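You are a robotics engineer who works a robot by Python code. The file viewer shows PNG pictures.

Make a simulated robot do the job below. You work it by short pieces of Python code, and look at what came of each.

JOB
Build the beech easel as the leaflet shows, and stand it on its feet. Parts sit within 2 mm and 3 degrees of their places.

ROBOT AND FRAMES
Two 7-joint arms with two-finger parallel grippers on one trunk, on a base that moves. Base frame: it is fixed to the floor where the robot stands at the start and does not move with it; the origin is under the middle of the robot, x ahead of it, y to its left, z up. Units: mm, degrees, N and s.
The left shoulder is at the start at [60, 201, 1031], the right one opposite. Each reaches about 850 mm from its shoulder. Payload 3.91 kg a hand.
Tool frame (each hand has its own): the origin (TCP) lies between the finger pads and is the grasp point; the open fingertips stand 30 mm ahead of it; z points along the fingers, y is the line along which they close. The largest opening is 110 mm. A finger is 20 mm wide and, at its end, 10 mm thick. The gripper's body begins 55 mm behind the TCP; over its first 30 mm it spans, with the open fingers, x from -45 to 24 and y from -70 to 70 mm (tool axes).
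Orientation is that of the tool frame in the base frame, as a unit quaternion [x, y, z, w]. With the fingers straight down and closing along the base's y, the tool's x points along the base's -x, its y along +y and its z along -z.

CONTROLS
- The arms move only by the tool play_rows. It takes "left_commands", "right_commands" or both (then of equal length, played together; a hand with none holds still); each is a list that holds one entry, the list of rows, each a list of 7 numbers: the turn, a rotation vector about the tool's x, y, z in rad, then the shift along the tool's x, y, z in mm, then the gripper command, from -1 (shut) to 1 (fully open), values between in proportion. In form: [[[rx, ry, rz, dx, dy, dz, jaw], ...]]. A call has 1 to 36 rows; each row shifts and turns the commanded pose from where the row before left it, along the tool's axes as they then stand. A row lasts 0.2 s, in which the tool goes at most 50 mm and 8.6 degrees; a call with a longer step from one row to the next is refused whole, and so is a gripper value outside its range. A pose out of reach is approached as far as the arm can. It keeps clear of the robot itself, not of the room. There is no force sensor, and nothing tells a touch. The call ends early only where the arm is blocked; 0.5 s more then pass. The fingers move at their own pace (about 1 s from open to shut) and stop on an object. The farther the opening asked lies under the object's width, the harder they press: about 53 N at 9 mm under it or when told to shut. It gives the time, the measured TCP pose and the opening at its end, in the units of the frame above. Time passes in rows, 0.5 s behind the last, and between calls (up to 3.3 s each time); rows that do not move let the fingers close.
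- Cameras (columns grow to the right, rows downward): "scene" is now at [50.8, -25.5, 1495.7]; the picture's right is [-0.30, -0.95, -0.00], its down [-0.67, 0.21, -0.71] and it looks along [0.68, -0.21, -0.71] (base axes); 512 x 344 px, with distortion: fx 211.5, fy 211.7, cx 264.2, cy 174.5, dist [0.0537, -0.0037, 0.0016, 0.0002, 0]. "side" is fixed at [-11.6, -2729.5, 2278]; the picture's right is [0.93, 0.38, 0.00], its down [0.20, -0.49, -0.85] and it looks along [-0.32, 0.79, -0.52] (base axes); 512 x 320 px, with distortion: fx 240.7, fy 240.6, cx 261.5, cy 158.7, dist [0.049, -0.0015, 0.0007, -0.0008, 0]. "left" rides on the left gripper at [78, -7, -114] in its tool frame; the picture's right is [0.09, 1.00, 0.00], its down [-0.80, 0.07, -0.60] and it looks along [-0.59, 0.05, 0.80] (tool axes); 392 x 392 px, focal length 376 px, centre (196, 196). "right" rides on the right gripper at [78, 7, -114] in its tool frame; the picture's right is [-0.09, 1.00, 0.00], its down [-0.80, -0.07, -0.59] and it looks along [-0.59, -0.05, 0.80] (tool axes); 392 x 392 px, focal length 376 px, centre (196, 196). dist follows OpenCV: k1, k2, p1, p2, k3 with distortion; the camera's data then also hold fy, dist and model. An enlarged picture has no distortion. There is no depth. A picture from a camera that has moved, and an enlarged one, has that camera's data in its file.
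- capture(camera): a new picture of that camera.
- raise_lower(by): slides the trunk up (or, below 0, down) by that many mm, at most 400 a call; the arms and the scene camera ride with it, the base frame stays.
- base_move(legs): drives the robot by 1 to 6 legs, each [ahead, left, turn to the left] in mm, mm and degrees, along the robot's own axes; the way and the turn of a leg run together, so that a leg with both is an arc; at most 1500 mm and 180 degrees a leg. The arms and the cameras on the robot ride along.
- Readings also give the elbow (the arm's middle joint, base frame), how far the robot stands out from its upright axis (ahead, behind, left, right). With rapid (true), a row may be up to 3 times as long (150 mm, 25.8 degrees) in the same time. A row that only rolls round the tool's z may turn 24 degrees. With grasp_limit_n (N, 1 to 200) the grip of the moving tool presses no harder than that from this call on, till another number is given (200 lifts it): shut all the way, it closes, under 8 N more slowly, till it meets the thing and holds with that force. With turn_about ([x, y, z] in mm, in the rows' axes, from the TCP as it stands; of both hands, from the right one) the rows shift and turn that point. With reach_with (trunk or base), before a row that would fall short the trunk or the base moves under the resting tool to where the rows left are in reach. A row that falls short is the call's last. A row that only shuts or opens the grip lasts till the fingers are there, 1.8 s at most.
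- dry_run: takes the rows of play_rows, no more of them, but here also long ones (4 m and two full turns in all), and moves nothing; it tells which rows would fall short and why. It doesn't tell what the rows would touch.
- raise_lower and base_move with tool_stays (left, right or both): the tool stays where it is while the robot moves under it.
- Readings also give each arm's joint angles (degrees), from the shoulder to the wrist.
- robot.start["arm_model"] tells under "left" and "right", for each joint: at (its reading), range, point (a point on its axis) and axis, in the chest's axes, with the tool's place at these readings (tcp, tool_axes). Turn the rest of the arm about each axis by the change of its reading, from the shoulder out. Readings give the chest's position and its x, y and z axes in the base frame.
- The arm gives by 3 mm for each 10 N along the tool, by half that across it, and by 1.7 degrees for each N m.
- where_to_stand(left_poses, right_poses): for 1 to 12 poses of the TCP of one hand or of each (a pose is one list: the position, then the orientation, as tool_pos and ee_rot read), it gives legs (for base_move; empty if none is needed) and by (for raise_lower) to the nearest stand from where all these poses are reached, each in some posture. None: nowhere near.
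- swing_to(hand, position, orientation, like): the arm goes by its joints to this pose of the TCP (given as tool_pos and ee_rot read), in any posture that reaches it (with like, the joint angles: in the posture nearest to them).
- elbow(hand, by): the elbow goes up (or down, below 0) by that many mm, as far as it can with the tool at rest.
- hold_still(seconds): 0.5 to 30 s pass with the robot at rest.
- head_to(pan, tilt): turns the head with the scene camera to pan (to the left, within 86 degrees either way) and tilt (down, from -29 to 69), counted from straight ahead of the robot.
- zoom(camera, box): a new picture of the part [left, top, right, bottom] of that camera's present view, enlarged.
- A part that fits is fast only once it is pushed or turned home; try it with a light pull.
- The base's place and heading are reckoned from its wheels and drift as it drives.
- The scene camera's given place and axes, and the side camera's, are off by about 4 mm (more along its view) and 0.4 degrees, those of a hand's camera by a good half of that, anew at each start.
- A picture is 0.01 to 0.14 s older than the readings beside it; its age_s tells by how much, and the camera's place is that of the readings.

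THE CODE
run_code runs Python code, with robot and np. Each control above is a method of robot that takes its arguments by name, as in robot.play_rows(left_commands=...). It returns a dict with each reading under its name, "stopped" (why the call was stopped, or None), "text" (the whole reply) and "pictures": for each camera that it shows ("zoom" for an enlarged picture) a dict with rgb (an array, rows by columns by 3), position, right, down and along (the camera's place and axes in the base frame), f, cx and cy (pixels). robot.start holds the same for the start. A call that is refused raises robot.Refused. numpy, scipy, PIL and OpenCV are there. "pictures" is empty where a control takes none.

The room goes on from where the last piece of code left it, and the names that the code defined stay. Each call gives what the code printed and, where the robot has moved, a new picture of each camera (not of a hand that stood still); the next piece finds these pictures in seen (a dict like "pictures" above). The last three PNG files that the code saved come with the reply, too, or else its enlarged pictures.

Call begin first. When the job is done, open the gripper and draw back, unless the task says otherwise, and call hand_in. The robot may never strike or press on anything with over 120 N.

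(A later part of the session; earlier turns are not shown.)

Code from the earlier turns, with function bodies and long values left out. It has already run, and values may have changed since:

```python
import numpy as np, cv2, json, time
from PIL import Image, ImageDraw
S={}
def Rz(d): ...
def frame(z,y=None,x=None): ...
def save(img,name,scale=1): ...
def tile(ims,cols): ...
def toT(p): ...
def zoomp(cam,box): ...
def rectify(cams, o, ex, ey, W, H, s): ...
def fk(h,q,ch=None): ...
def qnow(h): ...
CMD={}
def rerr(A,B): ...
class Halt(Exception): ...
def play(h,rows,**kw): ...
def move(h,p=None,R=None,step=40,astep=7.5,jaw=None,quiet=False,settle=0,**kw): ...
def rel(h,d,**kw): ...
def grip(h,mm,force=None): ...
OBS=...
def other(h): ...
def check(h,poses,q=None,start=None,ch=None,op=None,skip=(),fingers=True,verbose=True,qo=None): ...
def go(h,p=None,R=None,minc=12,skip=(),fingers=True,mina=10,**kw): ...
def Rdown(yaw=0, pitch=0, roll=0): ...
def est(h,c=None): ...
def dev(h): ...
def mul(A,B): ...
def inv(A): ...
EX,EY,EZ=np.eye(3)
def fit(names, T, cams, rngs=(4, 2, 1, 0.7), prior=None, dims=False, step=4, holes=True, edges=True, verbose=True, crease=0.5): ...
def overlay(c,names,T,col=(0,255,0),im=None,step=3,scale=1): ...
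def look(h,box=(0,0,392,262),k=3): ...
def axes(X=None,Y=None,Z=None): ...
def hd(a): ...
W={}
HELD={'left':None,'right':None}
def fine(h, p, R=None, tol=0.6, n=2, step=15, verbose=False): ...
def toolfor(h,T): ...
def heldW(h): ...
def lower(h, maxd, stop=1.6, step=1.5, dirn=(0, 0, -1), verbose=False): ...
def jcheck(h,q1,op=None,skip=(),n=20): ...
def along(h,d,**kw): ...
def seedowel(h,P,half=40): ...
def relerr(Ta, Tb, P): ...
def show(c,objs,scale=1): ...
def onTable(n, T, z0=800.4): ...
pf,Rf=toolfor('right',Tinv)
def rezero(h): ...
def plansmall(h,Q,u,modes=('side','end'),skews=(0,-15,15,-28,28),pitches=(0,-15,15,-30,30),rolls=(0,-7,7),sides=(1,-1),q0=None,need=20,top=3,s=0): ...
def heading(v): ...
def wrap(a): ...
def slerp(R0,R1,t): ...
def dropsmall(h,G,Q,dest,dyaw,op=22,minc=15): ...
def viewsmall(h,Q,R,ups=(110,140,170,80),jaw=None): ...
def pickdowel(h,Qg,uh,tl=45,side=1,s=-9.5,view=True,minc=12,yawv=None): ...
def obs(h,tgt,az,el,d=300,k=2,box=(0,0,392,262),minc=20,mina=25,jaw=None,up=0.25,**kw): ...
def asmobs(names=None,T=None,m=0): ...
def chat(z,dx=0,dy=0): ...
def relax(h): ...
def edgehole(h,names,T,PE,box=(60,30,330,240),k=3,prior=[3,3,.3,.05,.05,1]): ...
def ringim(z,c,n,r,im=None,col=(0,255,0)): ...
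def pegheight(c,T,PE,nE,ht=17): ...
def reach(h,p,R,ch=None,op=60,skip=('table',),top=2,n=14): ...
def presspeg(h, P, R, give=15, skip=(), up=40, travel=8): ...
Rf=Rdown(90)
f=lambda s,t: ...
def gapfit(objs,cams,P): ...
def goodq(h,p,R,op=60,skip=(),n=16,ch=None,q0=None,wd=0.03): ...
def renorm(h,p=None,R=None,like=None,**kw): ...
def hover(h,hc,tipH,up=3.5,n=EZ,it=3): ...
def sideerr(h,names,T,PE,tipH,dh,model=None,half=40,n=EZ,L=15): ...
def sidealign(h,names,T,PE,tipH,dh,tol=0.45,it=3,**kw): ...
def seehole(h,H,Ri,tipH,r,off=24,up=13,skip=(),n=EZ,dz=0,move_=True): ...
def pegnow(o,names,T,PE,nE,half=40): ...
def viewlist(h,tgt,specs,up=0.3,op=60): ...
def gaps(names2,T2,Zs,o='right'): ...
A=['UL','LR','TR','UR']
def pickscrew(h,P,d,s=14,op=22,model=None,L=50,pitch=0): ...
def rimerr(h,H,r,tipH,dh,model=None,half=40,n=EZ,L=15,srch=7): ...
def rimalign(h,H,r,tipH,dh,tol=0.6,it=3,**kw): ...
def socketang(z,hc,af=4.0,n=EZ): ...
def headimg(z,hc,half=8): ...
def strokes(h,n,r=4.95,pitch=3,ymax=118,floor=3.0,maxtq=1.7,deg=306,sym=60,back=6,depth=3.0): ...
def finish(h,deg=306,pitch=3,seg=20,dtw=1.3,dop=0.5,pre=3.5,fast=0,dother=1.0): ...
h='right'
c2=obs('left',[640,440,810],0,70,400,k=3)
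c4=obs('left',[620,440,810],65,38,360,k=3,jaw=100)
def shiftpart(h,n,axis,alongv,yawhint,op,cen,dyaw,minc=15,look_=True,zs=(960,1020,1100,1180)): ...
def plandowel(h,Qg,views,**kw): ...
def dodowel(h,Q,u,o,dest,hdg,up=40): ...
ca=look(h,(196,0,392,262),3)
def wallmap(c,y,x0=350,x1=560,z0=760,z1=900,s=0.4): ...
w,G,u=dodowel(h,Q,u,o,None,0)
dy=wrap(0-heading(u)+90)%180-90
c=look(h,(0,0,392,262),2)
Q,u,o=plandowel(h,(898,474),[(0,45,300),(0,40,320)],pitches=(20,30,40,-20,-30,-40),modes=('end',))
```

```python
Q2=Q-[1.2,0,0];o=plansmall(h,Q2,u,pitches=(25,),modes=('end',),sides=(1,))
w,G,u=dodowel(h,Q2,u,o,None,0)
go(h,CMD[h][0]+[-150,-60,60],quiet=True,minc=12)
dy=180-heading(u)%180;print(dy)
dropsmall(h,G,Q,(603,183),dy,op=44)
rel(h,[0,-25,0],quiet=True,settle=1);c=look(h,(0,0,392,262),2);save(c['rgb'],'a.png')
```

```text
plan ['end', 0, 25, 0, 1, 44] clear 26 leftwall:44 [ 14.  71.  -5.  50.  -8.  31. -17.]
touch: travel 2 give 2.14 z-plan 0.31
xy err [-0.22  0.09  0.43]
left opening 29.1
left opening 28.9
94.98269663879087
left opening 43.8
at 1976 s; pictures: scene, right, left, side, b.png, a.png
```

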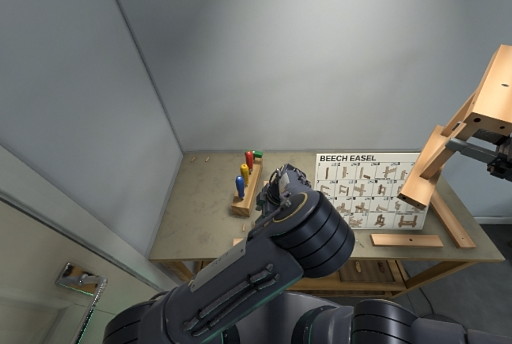

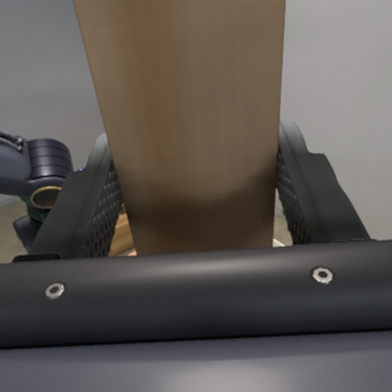

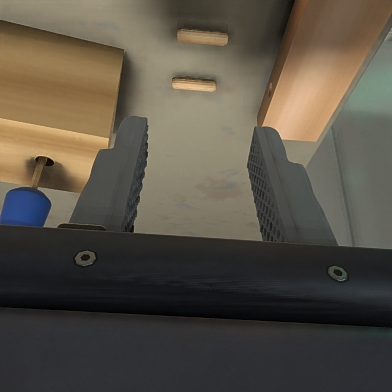

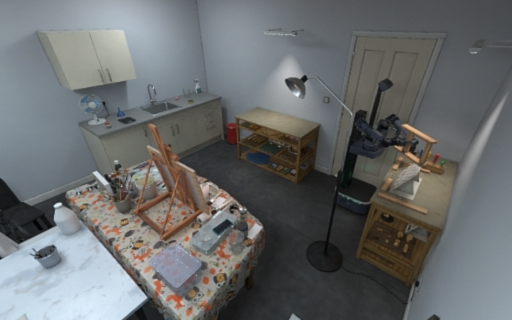

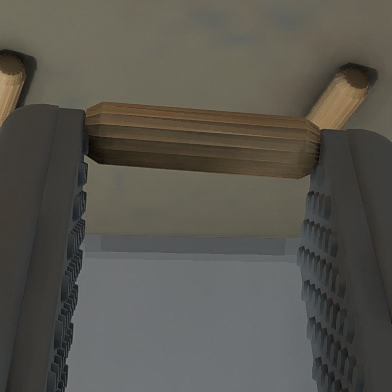

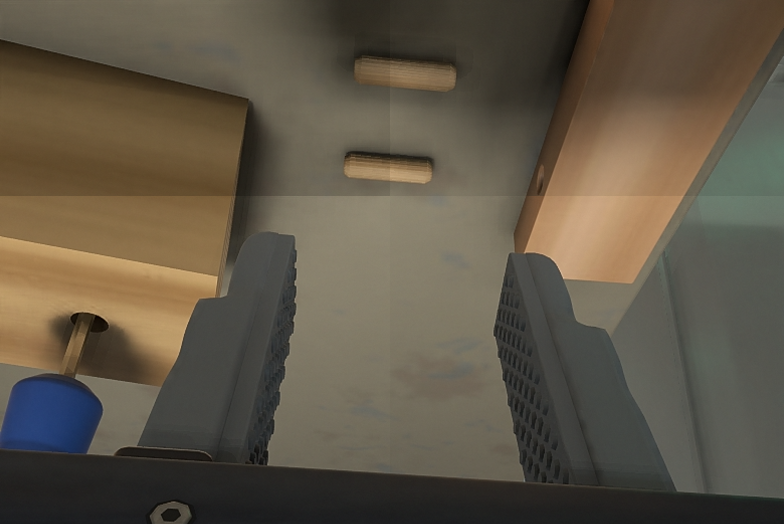

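```python
go(h,[590,250,1080],Rdown(40,20),quiet=True)
renorm(h,[680,400,1080],Rdown(0,25),like=[-20,20,-15,100,-10,50,10])
Q,u,o=plandowel(h,(978,425),[(0,42,290),(0,38,320)],pitches=(35,45,50),modes=('side',),rolls=(0,),skews=(0,10,20,-10,-20))
Qb,ub,zb=seedowel(h,(980,496));print(Qb,heading(ub))
ob=plansmall(h,Qb,ub,pitches=(35,45,50),modes=('side',),rolls=(0,7,-7),skews=(20,28,35,-20,-28,-35),top=5)
```

```text
jswing (45.78617067007656, 'tools:f') arm 267 zmin 1059
swing left err [-0.43  0.46 -0.35] [-0.08  0.27  0.16] J [-18.9  16.1 -23.4 107.2 -20.3  33.1   8.5] elbow [ 331.11  427.75 1431.7 ]
fitrev d [ 0.03  0.03 -0.14 -0.04 -1.42] sd [0.29 0.03 0.26 0.09 0.18] n 120 med 0.04 inl 0.99
dowel [975.35 427.58 804.26] 160.57511745077292
  plan ['side', 0, 35, 0, 1, 22.0] clear 39 back:f [ 17.  86.  11.  21. -10.  40. -38.]
  plan ['side', 10, 35, 0, 1, 27.5] clear 42 back:f [ 14.  83.   2.  28. -10.  32. -23.]
  plan ['side', 10, 45, 0, 1, 27.5] clear 38 leftwall:85 [ 18.  79.  10.  43. -13.  14. -27.]
fitrev d [ 0.06  0.15 -0.18 -0.05 -2.5 ] sd [0.29 0.11 0.26 0.1  0.2 ] n 120 med 0.03 inl 0.97
[977.44 498.17 804.22] 159.59415848582893
  plan ['side', 35, 50, 0, 1, 41.25] clear 20 leftwall:12 [  6.  81. -26.  45.  -4.   2.  12.]
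  plan ['side', 28, 35, -7, 1, 37.400000000000006] clear 21 leftwall:12 [  9.  86. -21.  23.  -9.  33.   7.]
  plan ['side', 28, 45, -7, 1, 37.400000000000006] clear 23 leftwall:12 [  6.  82. -27.  40.  -8.  11.  12.]
  plan ['side', 35, 45, 0, 1, 41.25] clear 18 leftwall:12 [  8.  81. -23.  40.  -6.  11.  11.]
  plan ['side', 28, 50, -7, 1, 37.400000000000006] clear 24 leftwall:12 [  4.  82. -31.  45.  -4.   2.  14.]
at 1984 s; pictures: scene, right, left, side, a.png
```

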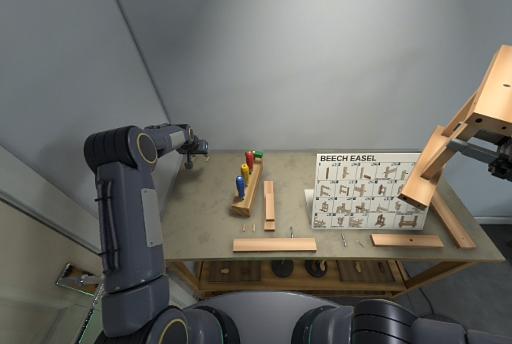

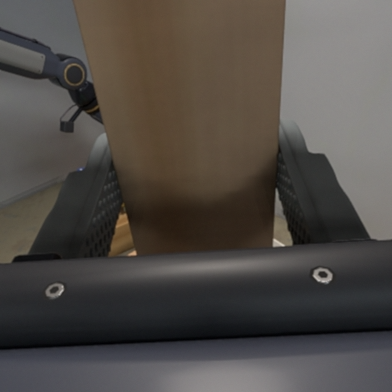

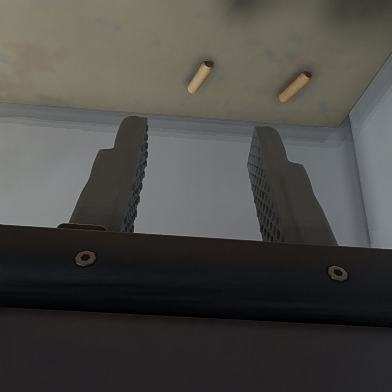

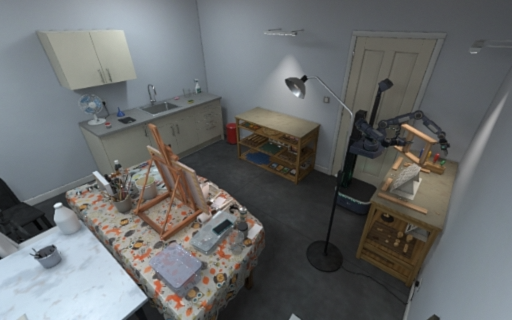

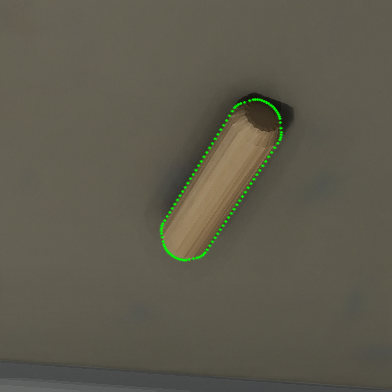

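```python
o=plansmall(h,Q,u,pitches=(40,),modes=('side',),rolls=(0,),skews=(10,),sides=(1,))
w,G,u=dodowel(h,Q,u,o,None,0)
go(h,CMD[h][0]+[-200,-30,100],quiet=True,minc=12)
dy=wrap(0-heading(u)+90)%180-90;print(dy)
dropsmall(h,G,Q,(765,58),dy,op=22)
rel(h,[-30,0,0],quiet=True,settle=1);c=look(h,(0,0,392,262),2);save(c['rgb'],'a.png')
```

```text
plan ['side', 10, 40, 0, 1, 27.5] clear 43 back:f [ 16.  80.   5.  37. -11.  22. -24.]
touch: travel 4 give 2.62 z-plan 0.54
xy err [-0.21  0.44  0.63]
left opening 6.5
left opening 6.5
9.55035876208919
left opening 21.5
at 2011 s; pictures: scene, right, left, side, b.png, a.png
```

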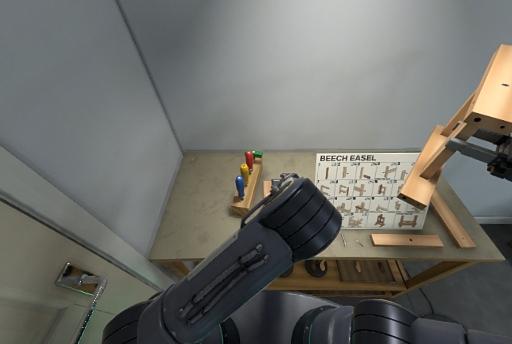

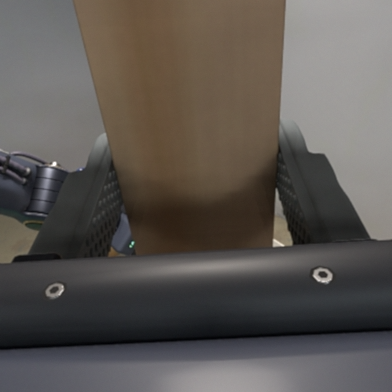

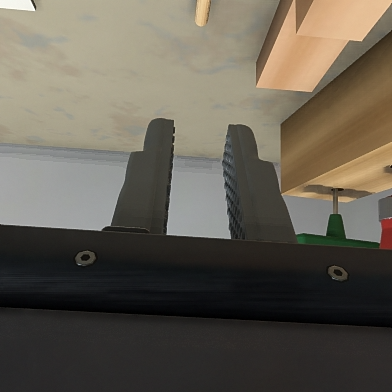

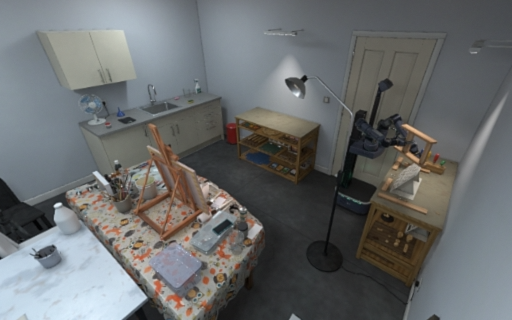

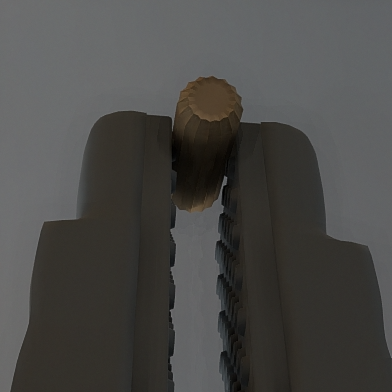

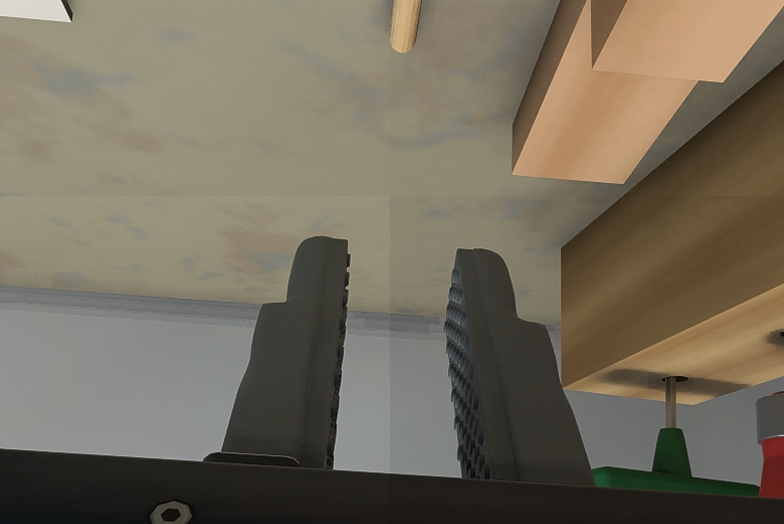

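```python
go(h,[640,90,1080],Rdown(0,30),quiet=True)
renorm(h,[680,400,1100],Rdown(0,25),like=[-20,20,-15,100,-10,50,10])
Q,u,o=plandowel(h,(977.4,498),[(10,42,290),(10,38,320)],pitches=(40,),modes=('side',),rolls=(-3,),skews=(32,),sides=(1,))
w,G,u=dodowel(h,Q,u,o,None,0)
go(h,CMD[h][0]+[-200,-100,100],quiet=True,minc=10)
dy=wrap(0-heading(u)+90)%180-90;print(dy)
dropsmall(h,G,Q,(668,56),dy,op=22)
rel(h,[-60,0,0],quiet=True,settle=1);c=look(h,(0,0,392,262),2);save(c['rgb'],'a.png')
```

```text
jswing (48.5699449908557, 'tools:f') arm 216 zmin 1077
swing left err [0.49 0.33 0.32] [ 0.11  0.2  -0.13] J [-19.6  14.2 -22.6 105.2 -20.7  37.1   8.5] elbow [ 320.33  430.45 1432.6 ]
fitrev d [ 0.01  0.1  -0.16 -0.03 -1.98] sd [0.29 0.07 0.26 0.09 0.18] n 120 med 0.03 inl 0.96
dowel [978.38 497.14 804.24] 159.43499377099772
  plan ['side', 32, 40, -3, 1, 39.6] clear 19 leftwall:12 [  9.  83. -21.  33.  -8.  21.   9.]
touch: travel 4 give 2.20 z-plan 0.16
xy err [-0.01  1.79  0.06]
left opening 7.2
left opening 7.2
-11.425177734682052
left opening 21.9
at 2049 s; pictures: scene, right, left, side, b.png, a.png
```

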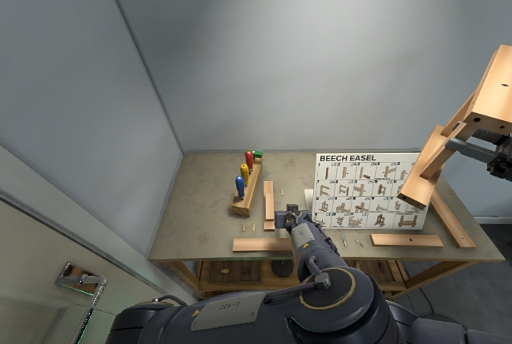

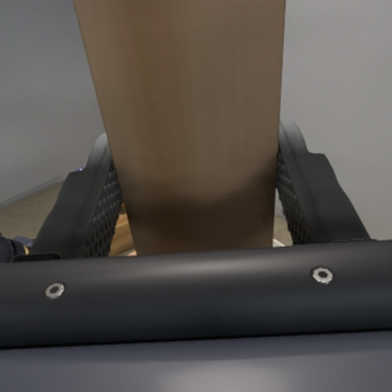

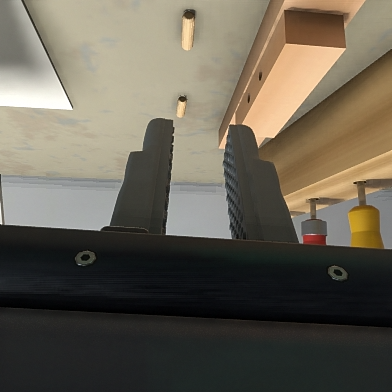

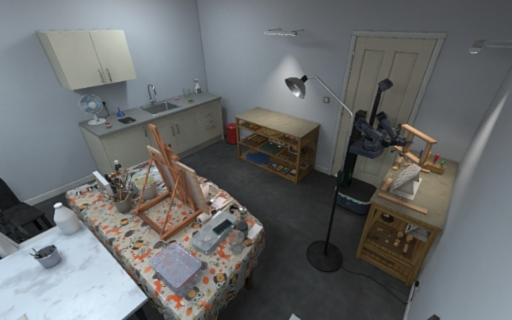

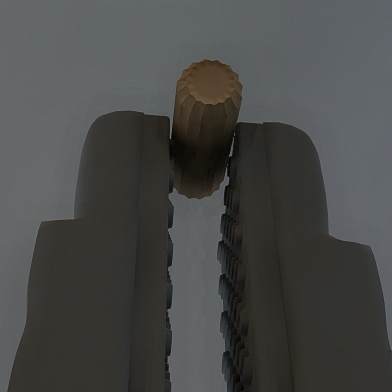

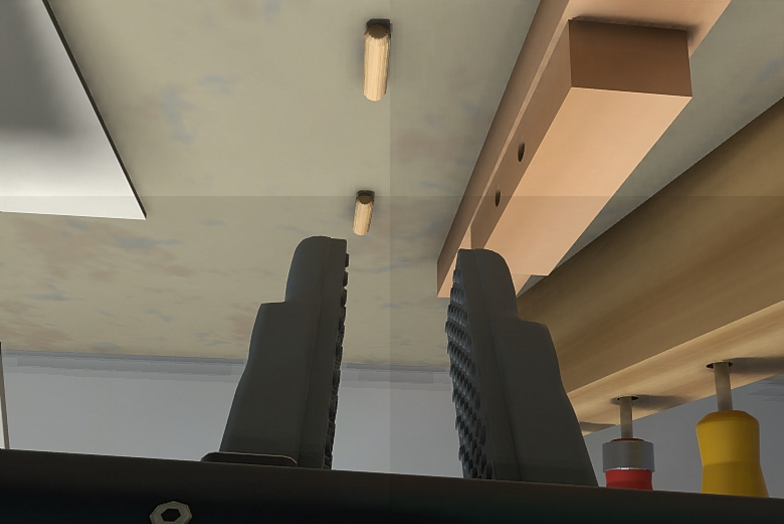

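```python
DWS=[(603,222),(603,183),(668,56),(765,58)]
go(h,[600,120,1080],Rdown(0,30),quiet=True);renorm(h,[520,330,1180],Rdown(0,20),like=[-25,0,-25,105,-5,60,0])
RL=Rz(5)@axes(X=-EY,Z=EX);TL=(np.array([499,388,828.4]),RL)
GE=(np.array([-22,-14,110.]),frame(EY,x=EX))
for pos,a in (([540,0,1240],90),([560,0,1240],105),([560,-40,1240],100),([520,40,1240],110),([560,20,1240],120)):
    Rr=frame(hd(a),x=EZ);pr=np.array(pos,float);T=mul((pr,Rr),HELD['right'][1]);G=mul(T,GE)
    o=check('right',[(pr,Rr)],op=60,verbose=False)[0];print(pos,a,'R: e %.1f'%o[0],o[1],o[3].round())
    for pp_ in (G[0]-G[1][:,2]*110,G[0]):
        gl=goodq('left',pp_,G[1],84);print('    L',[(x[1].round(),x[2],fk('left',x[1])[2][3].round()) for x in gl[:1]])
pf,Rf=mul(TL,GE);print(pf,[(x[1].round(),x[2]) for x in goodq('left',pf,Rf,60,skip=('table',))[:2]])
```

```text
Traceback (most recent call last):
  File "code212", line 2, in <module>
    go(h,[600,120,1080],Rdown(0,30),quiet=True);renorm(h,[520,330,1180],Rdown(0,20),like=[-25,0,-25,105,-5,60,0])
                                                ~~~~~~^^^^^^^^^^^^^^^^^^^^^^^^^^^^^^^^^^^^^^^^^^^^^^^^^^^^^^^^^^^
Halt: no swing
at 2050 s; pictures: scene, right, left, side
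```

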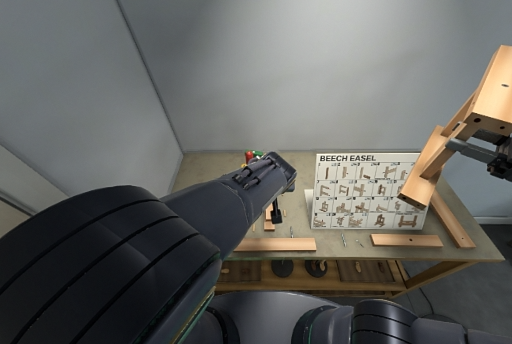

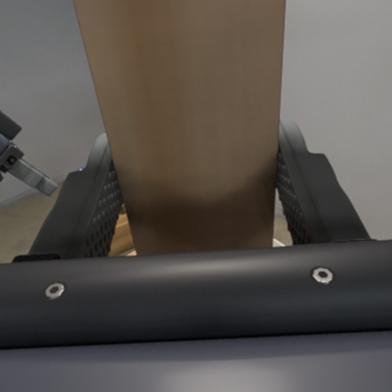

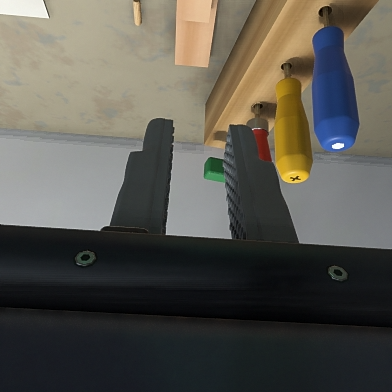

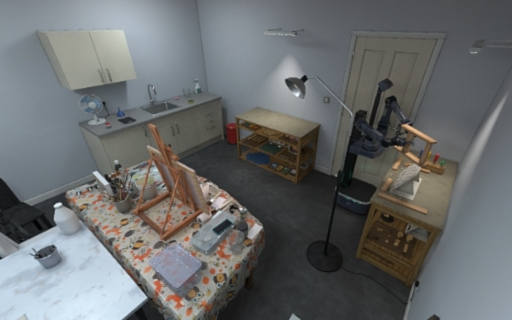

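```python
print(qnow(h),toT(S['left_elbow']))
for o in goodq(h,[560,280,1180],Rdown(0,20),22,wd=0.01)[:5]: print(o[1].round(),o[2],jcheck(h,o[1]))
RL=Rz(5)@axes(X=-EY,Z=EX);TL=(np.array([499,388,828.4]),RL)
GE=(np.array([-22,-14,110.]),frame(EY,x=EX))
for pos,a in (([540,0,1240],90),([560,0,1240],105),([560,-40,1240],100),([520,40,1240],110),([560,20,1240],120)):
    Rr=frame(hd(a),x=EZ);pr=np.array(pos,float);T=mul((pr,Rr),HELD['right'][1]);G=mul(T,GE)
    o=check('right',[(pr,Rr)],op=60,verbose=False)[0];print(pos,a,'R: e %.1f'%o[0],o[1],o[3].round())
    for pp_ in (G[0]-G[1][:,2]*110,G[0]):
        gl=goodq('left',pp_,G[1],84,wd=0);print('    L',[(x[1].round(),x[2],fk('left',x[1])[2][3].round()) for x in gl[:1]])
pf,Rf=mul(TL,GE);print(pf,[(x[1].round(),x[2]) for x in goodq('left',pf,Rf,60,skip=('table',),wd=0)[:2]])
```

```text
[-84.8  39.7 -52.9 112.1  -6.6  29.8  42.8] [ 260.22  231.53 1434.6 ]
[-70.   0. -40. 112. -30.  62.  40.] (44.82683224572202, 'leftwall:85') ((44.82683224572202, 'leftwall:85'), 197.50667542028322, np.float64(1082.4064568133929))
[-66.   0. -36. 112. -30.  62.  40.] (44.75004188578123, 'leftwall:85') ((44.75004188578123, 'leftwall:85'), 197.50667542028322, np.float64(1082.4064568133929))
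[-52.   0. -22. 112. -30.  62.  40.] (44.19591051657267, 'leftwall:85') ((44.19591051657267, 'leftwall:85'), 197.50667542028322, np.float64(1082.4064568133929))
[-43.   0. -13. 112. -31.  62.  40.] (44.07104147891846, 'leftwall:85') ((44.07104147891846, 'leftwall:85'), 197.50667542028322, np.float64(1081.7192644554534))
[-34.   0.  -4. 112. -31.  62.  40.] (43.83467470142426, 'leftwall:85') ((43.83467470142426, 'leftwall:85'), 197.50667542028322, np.float64(1078.6833243527951))
[540, 0, 1240] 90 R: e 0.0 (40.31812021560957, 'leaf:held') [ 81.  32.  83. 113.  42.  68.  73.]
    L [(array([-16.,  19., -13., 122.,  83.,  76.,  41.]), (78.4972864207109, 'leftwall:85'), array([ 346.,  424., 1429.]))]
    L [(array([ -1.,  30.,  27., 119.,  93.,  50.,  35.]), (62.824836152631235, 'leftwall:85'), array([ 409.,  439., 1395.]))]
[560, 0, 1240] 105 R: e 0.0 (42.28339540929303, 'leaf:held') [ 63.  42.  75. 100.  31.  79.  81.]
    L [(array([-16.,  11.,  -7., 135., 100.,  62.,  31.]), (61.140195860202255, 'leftwall:85'), array([ 301.,  441., 1436.]))]
    L [(array([ -4.,  27.,  27., 126., 120.,  43.,  15.]), (67.1495130826354, 'leftwall:85'), array([ 392.,  435., 1406.]))]
[560, -40, 1240] 100 R: e 0.0 (39.19604753518141, 'leaf:held') [71. 40. 77. 99. 31. 81. 80.]
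    L [(array([-19.,  17.,  -5., 129., 100.,  62.,  32.]), (79.98469936251024, 'leftwall:85'), array([ 335.,  422., 1433.]))]
    L [(array([ -7.,  33.,  30., 119., 116.,  40.,  17.]), (83.16990454001723, 'leftwall:85'), array([ 424.,  419., 1391.]))]
[520, 40, 1240] 110 R: e 0.0 (47.33120994223821, 'leaf:held') [ 61.  39.  77. 107.  33.  76.  79.]
    L [(array([ 19.,  -3.,  21., 147.,  98.,  63.,  31.]), (48.433112976596135, 'leftwall:85'), array([ 223.,  454., 1437.]))]
    L [(array([-28.,  15.,  -0., 138., 128.,  53.,  16.]), (84.26840871711778, 'leftwall:85'), array([ 315.,  418., 1439.]))]
[560, 20, 1240] 120 R: e 0.0 (44.456407320049834, 'leaf:held') [50. 48. 72. 92. 25. 89. 86.]
    L []
    L [(array([-30.,  20.,   5., 135., 150.,  50.,   2.]), (90.9775000848762, 'handle:91'), array([ 338.,  398., 1437.]))]
[606.66 419.5  842.4 ] [(array([ -0.,  47., -20., 108., -13.,  23.,  95.]), (80.26264914150727, 'tools:68')), (array([ -3.,  48., -24., 108.,  -6.,  22.,  89.]), (80.27684150865963, 'tools:66'))]
at 2050 s; pictures: none, as the robot has not moved
```

```python
Rr=frame(hd(90),x=EZ);pr=np.array([540,-10,1250.]);G=mul(mul((pr,Rr),HELD['right'][1]),GE)
renorm(h,[560,280,1180],Rdown(0,20),like=[-43,0,-13,112,-31,62,40])
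renorm(h,G[0]-G[1][:,2]*130,G[1],like=[-16,19,-13,122,83,76,41]);grip(h,84)
go('right',[545,-150,1275],frame(hd(75),x=EZ),step=25,quiet=True,minc=25);go('right',pr,Rr,step=25,quiet=True,minc=25,settle=2);rezero('right')
c=look(h,(0,0,392,262),3);T0=heldW('right');T1=fit(A,T0,[c],rngs=(6,3,1.5,.7),prior=[3,3,3,1.5,1.5,1.5],step=2);print(relerr(T1,T0,[0,0,110]))
save(overlay(c,A,T1),'a.png')
```

```text
jswing (44.03800991192645, 'leftwall:85') arm 198 zmin 1082
swing left err [ 0.32 -1.09  0.19] [ 0.08 -0.13 -0.05] J [-48.3  -0.1 -17.8 112.5 -30.8  62.7  40.4] elbow [ 238.74  461.38 1437.6 ]
jswing (42.518880141000864, 'leftwall:85') arm 209 zmin 1133
swing left err [ 0.49 -0.32  0.69] [ 0.01 -0.1  -0.17] J [-32.3   8.1 -16.  117.2  25.1  70.   42. ] elbow [ 278.85  437.33 1440.9 ]
swing left err [ 1.53 -0.11 -0.19] [-0.02 -0.09 -0.13] J [-15.3  16.9 -13.4 121.8  81.   77.1  43.4] elbow [ 335.29  430.22 1428.3 ]
left opening 84.3
fit ['UL', 'LR', 'TR', 'UR'] d [ 0.25  3.12  0.41 -0.57 -0.    0.41] sd [0.06 0.29 0.15 0.09 0.07 0.12] n 382 med 0.16 inl 0.86 
(array([0.24, 2.69, 0.4 ]), array([-0.57, -0.  ,  0.41]))
at 2061 s; pictures: scene, right, left, side, a.png
```

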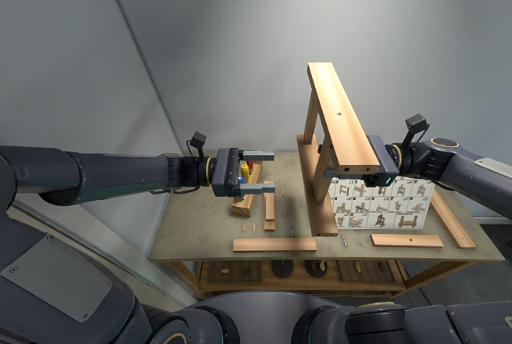

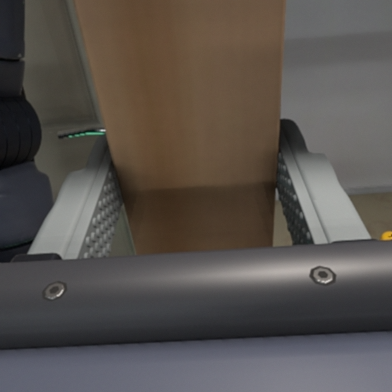

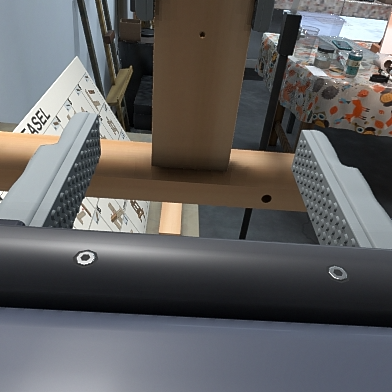

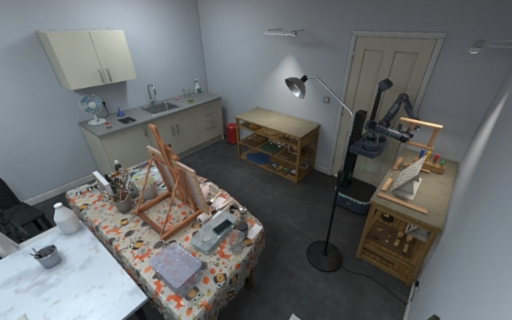

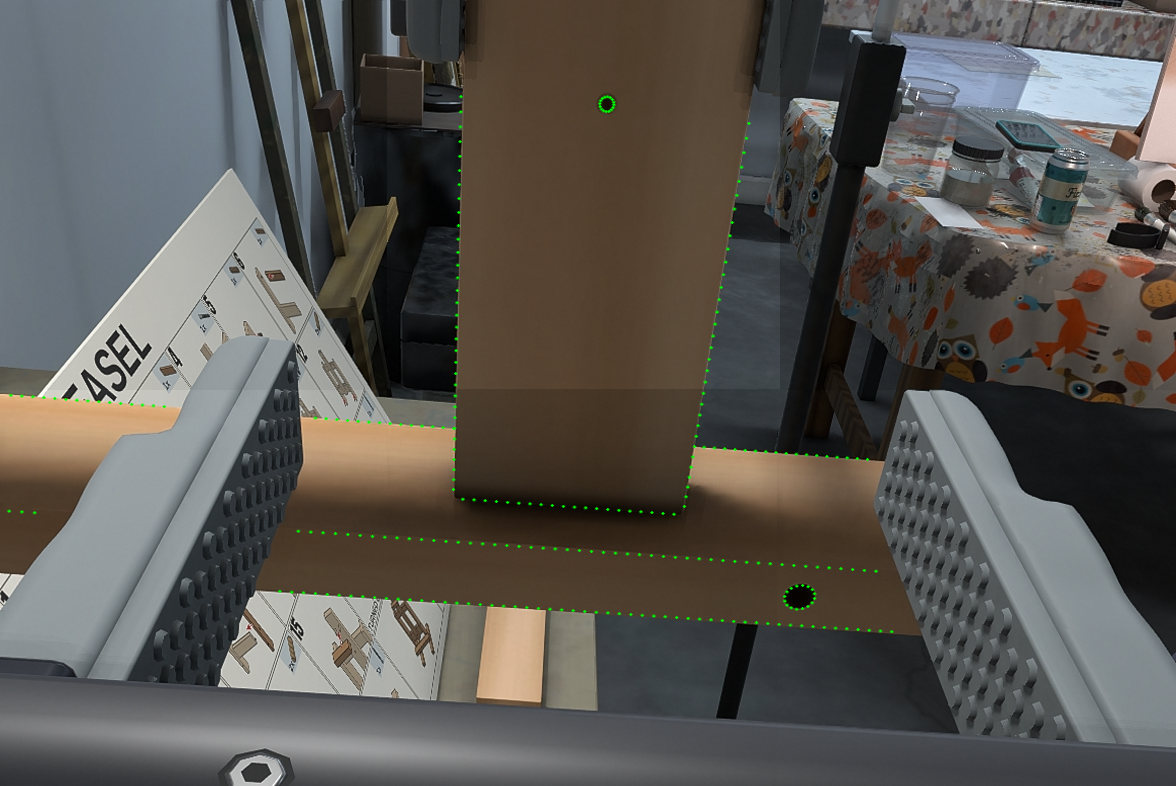

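```python
src='''
def take2(h,names,T,GE,wlo,whi,opo,back=55,retreat=70):
    o=other(h);HELD[o]=(names,mul(inv(est(o)),T));p,R=mul(T,GE)
    move(h,p-R[:,2]*back,R,quiet=True,step=20,settle=1);rezero(h);fine(h,p-R[:,2]*back,R)
    along(h,back,step=11,settle=1,quiet=True)
    w=grip(h,0);play(h,[[0,0,0,0,0,0,-1]]);print('dev',dev(h),dev(o))
    if not wlo<w<whi: raise Halt('odd width')
    HELD[h]=(names,mul(inv(est(h)),heldW(o)))
    grip(o,opo);HELD[o]=None;along(o,-retreat,step=15,quiet=True);print(HELD[h][1],dev(h))
'''
open('/workdir/lib53.py','w').write(src);exec(src)
take2('left',A,T1,GE,57,62,86,back=62)
go('right',CMD['right'][0]+[0,-90,0],quiet=True,settle=1);rezero('right')
c=look('right',(0,0,392,262),2);T0=heldW('left');T1=fit(A,T0,[c],rngs=(6,3,1.5,.7),prior=[3,3,3,1.5,1.5,1.5],step=3);print(relerr(T1,T0,[0,0,110]))
save(overlay(c,A,T1),'a.png')
```

```text
left opening 59.4
dev (array([0.5 , 0.72, 1.62]), array([0.03, 0.36, 0.27])) (array([-0.37, -0.56,  0.98]), array([-0.04,  0.23, -0.18]))
right opening 86.5
(array([ 21.66, 110.54,  14.54]), array([[ 1., -0.,  0.],
       [ 0., -0., -1.],
       [ 0.,  1., -0.]])) (array([ 0.71,  0.57, -1.04]), array([0.42, 1.01, 0.25]))
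fit ['UL', 'LR', 'TR', 'UR'] d [-0.27 -5.25 -0.07  1.31  0.13 -0.12] sd [0.06 0.39 0.39 0.16 0.06 0.11] n 275 med 0.11 inl 0.77 
(array([-0.27, -5.15,  0.08]), array([ 1.31,  0.13, -0.12]))
at 2071 s; pictures: scene, right, left, side, a.png
```

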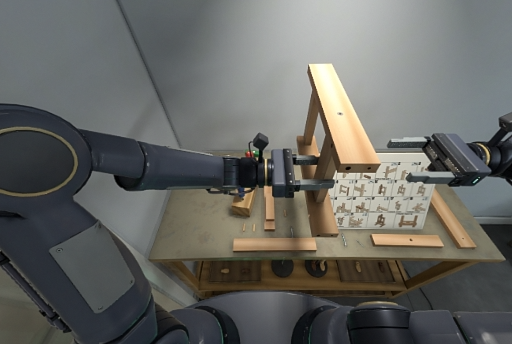

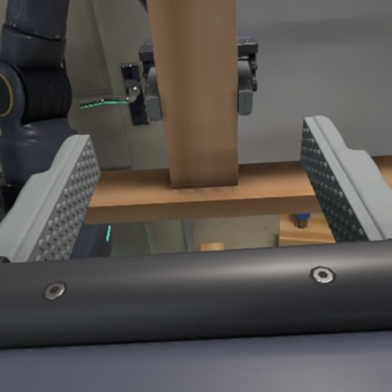

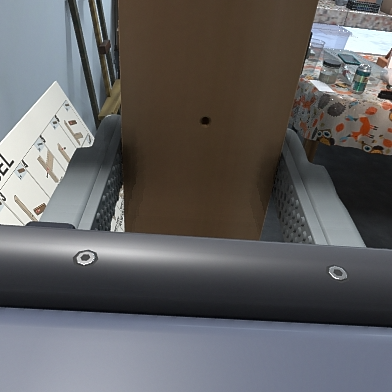

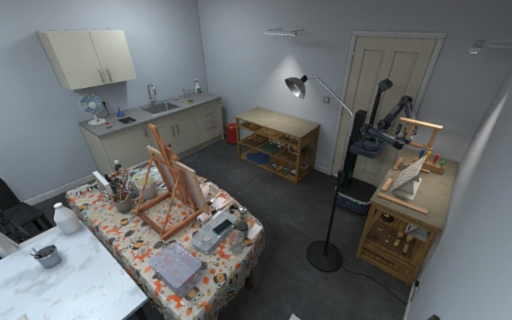

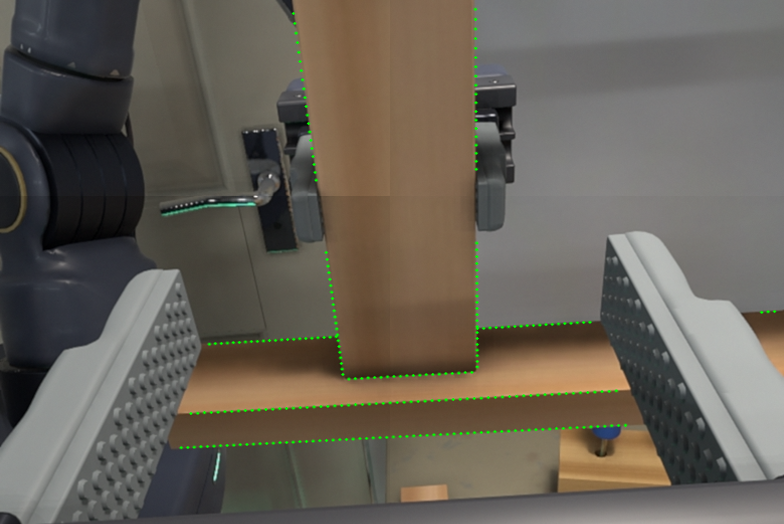

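```python
h='left';go('right',[500,-260,1200],frame(hd(70),x=EZ),quiet=True)
c=look(h,(65,0,327,262),3);T1=fit(A,heldW(h),[c],rngs=(3,1.5,.7),prior=[.5,2,1,.5,.3,.3],step=1.5);print(mul(inv(c['tool']),T1))
rezero(h);pf,Rf=toolfor(h,TL);R0=CMD[h][1]
path=[([560,90,1230],slerp(R0,Rf,.5)),([575,230,1150],Rf),([595,pf[1]-12,1090],Rf),(pf+[0,0,120],Rf),(pf+[0,0,30],Rf)]
o=check(h,path,op=60,skip=('table',))
```

```text
fit ['UL', 'LR', 'TR', 'UR'] d [ 0.57 -3.32 -0.87  0.59  0.05  0.05] sd [0.04 0.37 0.17 0.25 0.07 0.28] n 109 med 0.05 inl 0.94 
(array([ 20.85, 110.21,  17.91]), array([[ 1.  , -0.02,  0.  ],
       [ 0.  , -0.  , -1.  ],
       [ 0.02,  1.  , -0.  ]]))
chk [ 560.   90. 1230.] ikerr 0.1 clear 60 leaf:held arm 142 [-43.  14. -15. 100.  31.  57. 106.]
chk [ 575.  230. 1150.] ikerr 0.0 clear 91 handle:91 arm 193 [-49.  19. -26.  98. -10.  73. 123.]
chk [ 595.  407. 1090.] ikerr 0.0 clear 35 leftwall:held arm 231 [-29.  15. -35. 104. -12.  62.  96.]
chk [607. 419. 963.] ikerr 0.0 clear 23 leftwall:held arm 279 [-16.  31. -32. 109.  -5.  40.  88.]
chk [607. 419. 873.] ikerr 0.0 clear 16 LE:held arm 279 [ -8.  44. -28. 109.  -1.  26.  84.]
at 2072 s; pictures: scene, right, side, 2955_zoom.png, 2956_zoom.png, 2957_zoom.png
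```

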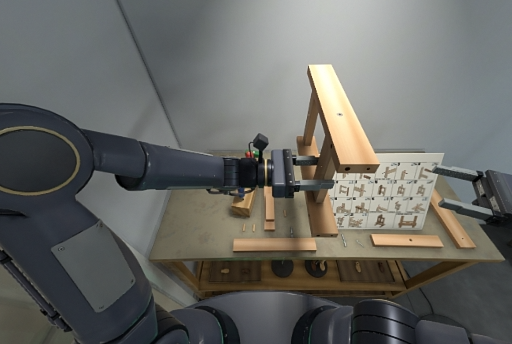

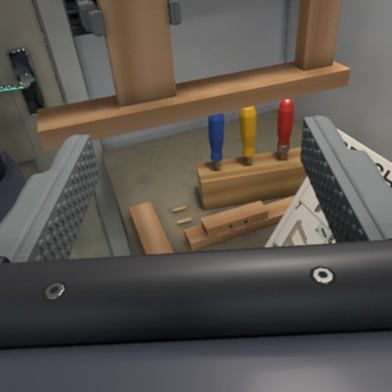

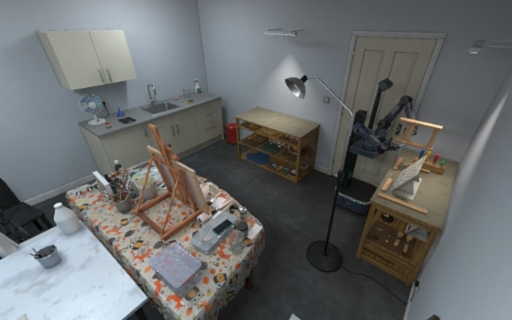

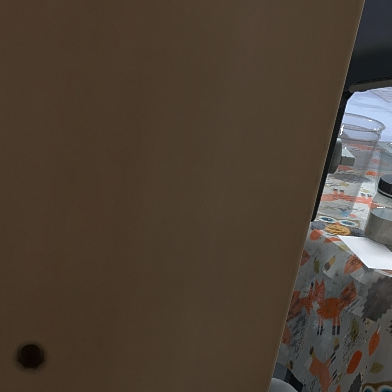

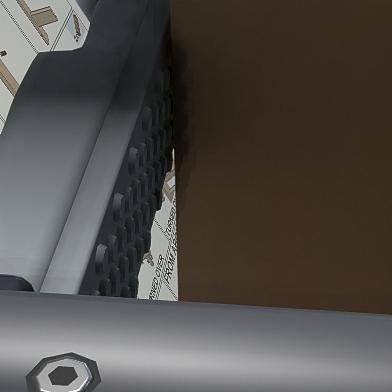

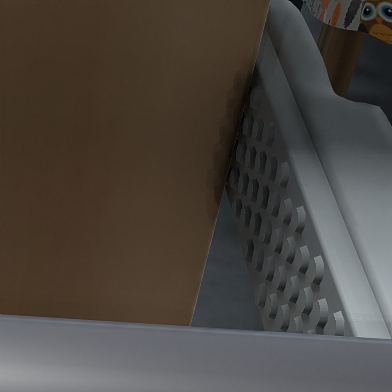

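```python
HELD[h]=(A,mul(inv(c['tool']),T1));pf,Rf=toolfor(h,TL)
go(h,[560,90,1230],slerp(R0,Rf,.5),step=25,astep=5,quiet=True,minc=25);go(h,[575,230,1130],Rf,step=25,astep=5,quiet=True,minc=25,settle=3);print(dev(h),qnow(h),toT(S['left_elbow']))
renorm('right',[500,-200,1230],Rdown(60,25))
c1=obs('right',[630,200,1110],70,25,520,k=2,jaw=100,up=0.3)
T0=heldW(h);T1=fit(A,T0,[c1],rngs=(6,3,1.5,.7),prior=[2,2,2,1.5,1.5,1.],step=3);print(relerr(T1,T0,[0,0,110]),rerr(T1[1],RL))
save(overlay(c1,A,T1),'a.png',1.5)
```

```text
(array([-1.95,  0.54,  1.22]), array([-0.12,  0.34,  0.01])) [-49.9  19.8 -27.7 101.3  -8.8  69.1 122.2] [ 311.92  372.39 1447.3 ]
jswing (161.9816264105147, 'shoulders') arm 211 zmin 1159
swing right err [ 0.48 -0.14  0.01] [ 0.18 -0.09  0.03] J [89.1 20.1 56.3 95.  26.3 91.5 15.7] elbow [ 236.43 -279.05 1373.9 ]
swing right err [-0.   -0.    0.24] [ 0.08 -0.15 -0.04] J [ 71.    4.1  40.6  96.5  18.4  87.7 -37.5] elbow [ 243.01 -190.7  1427.  ]
swing right err [ 0.05 -0.48 -0.01] [ 0.02 -0.01  0.18] J [ 46.1 -12.6  16.9  97.7  11.2  84.8 -92.1] elbow [ 187.38 -122.31 1444.  ]
fit ['UL', 'LR', 'TR', 'UR'] d [-0.22 -0.57  0.58  0.42  0.3  -0.08] sd [0.06 0.17 0.08 0.02 0.02 0.03] n 978 med 0.28 inl 0.55 
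(array([-0.22, -0.49,  0.86]), array([ 0.42,  0.3 , -0.08])) [ 0.37  0.62 -0.12]
at 2084 s; pictures: scene, right, left, side, a.png
```

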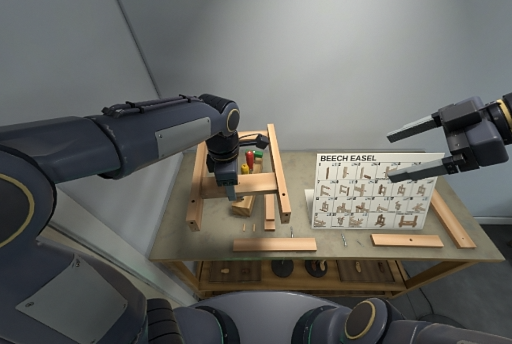

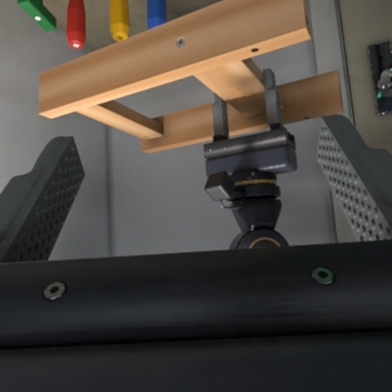

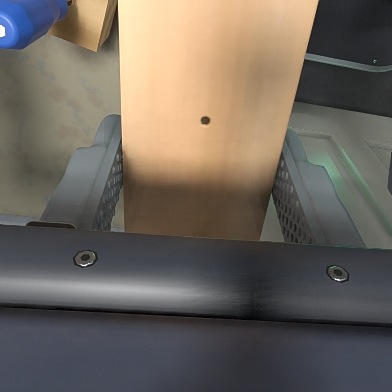

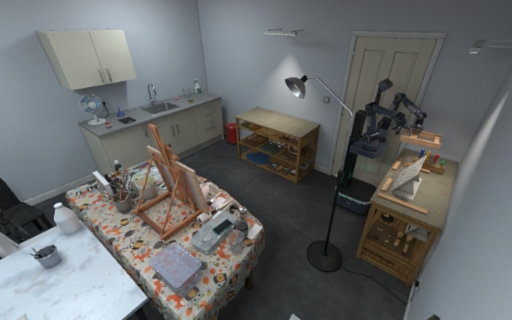

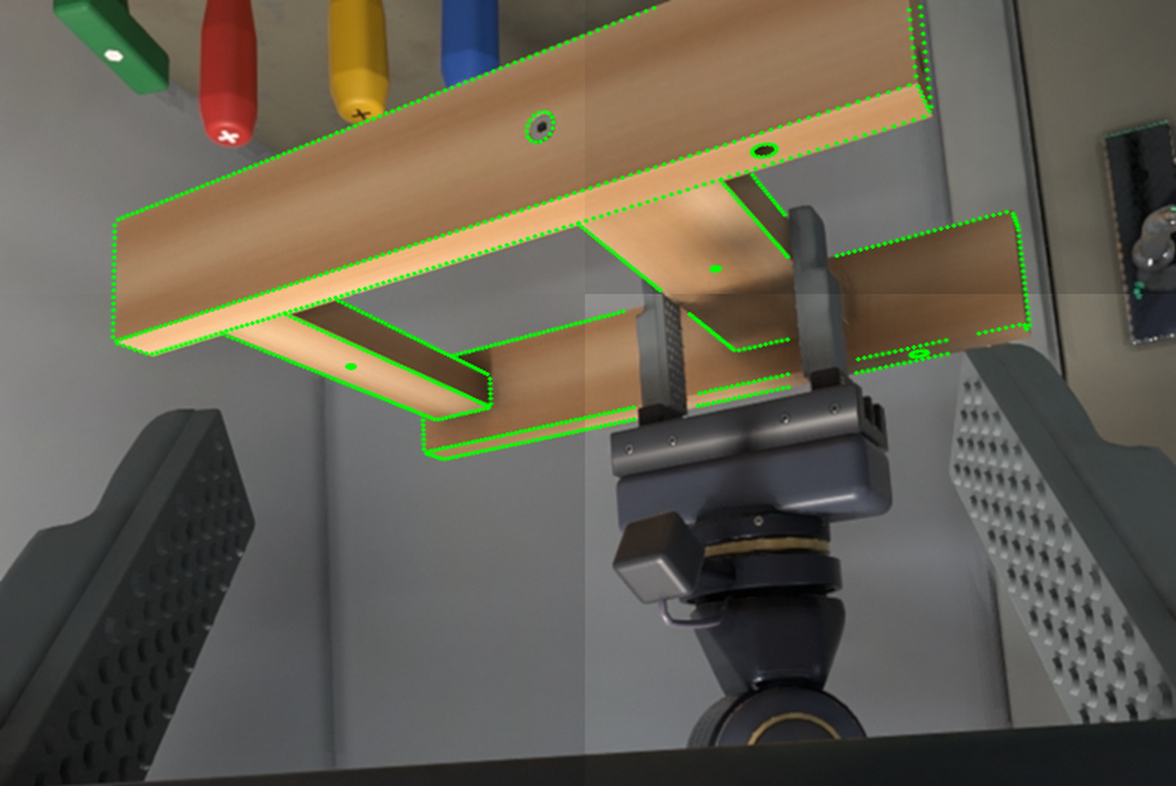

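```python
HELD[h]=(A,mul(inv(est(h)),T1));rezero(h);pf,Rf=toolfor(h,TL)
go(h,[590,pf[1]-14,1090],Rf,step=25,quiet=True,minc=20);print(rezero(h),toT(S['left_elbow']))
go(h,pf+[0,-4,180],Rf,step=20,quiet=True,minc=15);fine(h,pf+[0,0,90],Rf,step=20,verbose=True)
c1=obs('right',[650,300,860],40,50,520,k=2,jaw=100,up=0.25)
save(show(c1,[(A,heldW(h)),('BLK',W['BLK']),('LE',W['LE'])]),'a.png',1.5)
z=zoomp('scene',(140,150,270,270));save(z['rgb'],'b.png',1.5)
```

```text
[ 0.4   1.06 -1.17] [ 311.12  418.08 1440.4 ]
fine err [ 0.64  0.94 -0.74] [-0.02  0.14  0.12]
at 2094 s; pictures: scene, right, left, side, a.png, b.png
```

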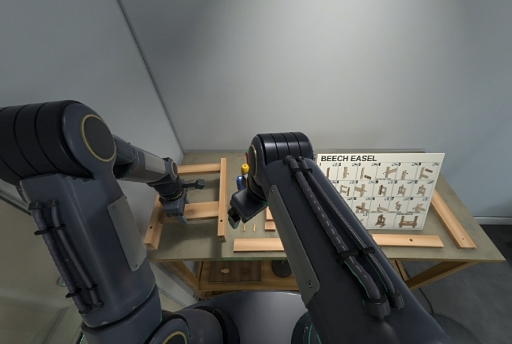

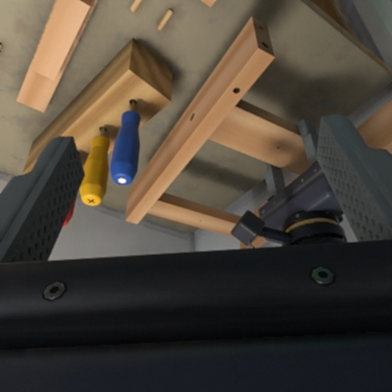

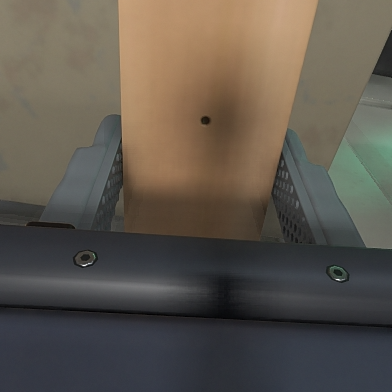

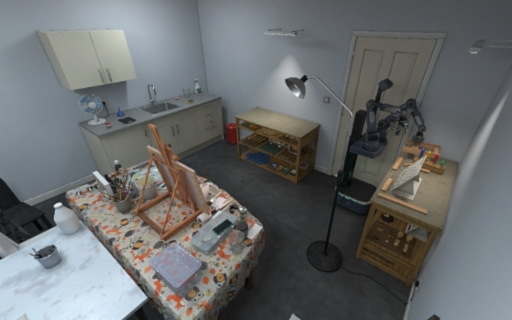

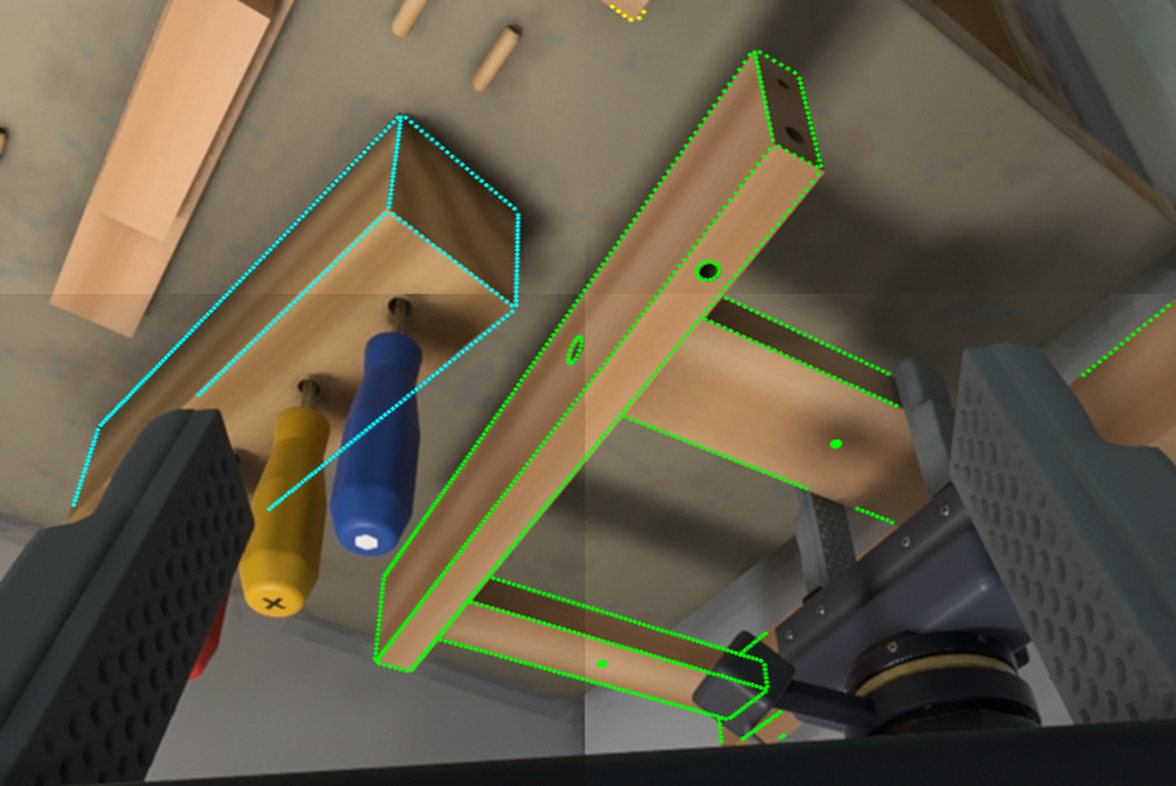

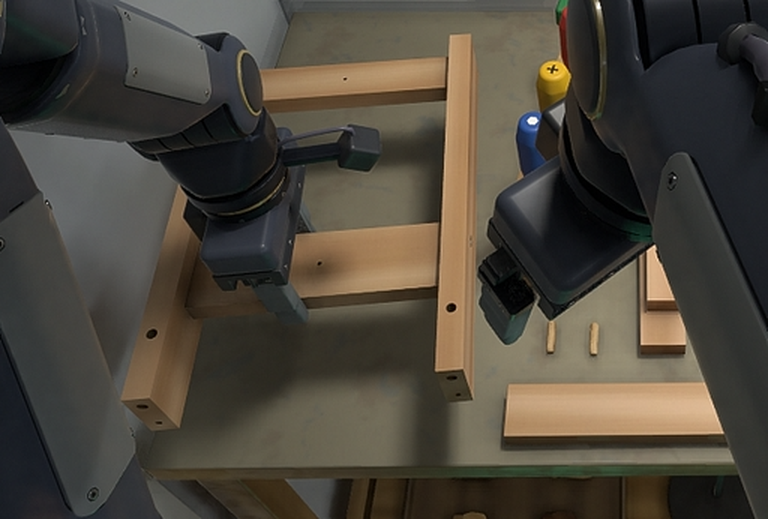

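```python
rel(h,[0,0,-70],step=12,quiet=True,settle=1);print(dev(h));fine(h,pf+[0,0,4],Rf)
t,g=lower(h,10,stop=2.8,step=1,verbose=False);print(t,g,dev(h),heldW(h)[0])
Tn=heldW(h);grip(h,84);HELD[h]=None;along(h,-80,step=20,quiet=True)
W['A']=onTable(A,Tn);asmobs(A,W['A'])
go('right',[500,-150,1200],Rdown(30,20),quiet=True)
c1=obs('left',[640,400,830],5,68,430,k=3,jaw=100)
Tn=fit(A,W['A'],[c1],rngs=(4,2,1,.7),prior=[3,3,.25,.05,.05,1]);W['A']=onTable(A,Tn);asmobs(A,W['A']);print(W['A'][0],heading(W['A'][1][:,2]))
save(overlay(c1,A,Tn),'a.png')
```

```text
(array([-2.37, -2.45, -0.74]), array([-0.09,  0.36,  0.31]))
8 3.9845087082449027 (array([-3.47, -1.84,  3.18]), array([-0.41, -0.01,  0.26])) [497.92 387.32 828.14]
left opening 84.2
fit ['UL', 'LR', 'TR', 'UR'] d [ 0.29  1.21 -0.49  0.01  0.01  0.01] sd [0.04 0.03 0.08 0.04 0.02 0.02] n 811 med 0.30 inl 0.56 
[498.21 388.51 828.4 ] 5.085073843223656
at 2111 s; pictures: scene, right, left, side, a.png
```

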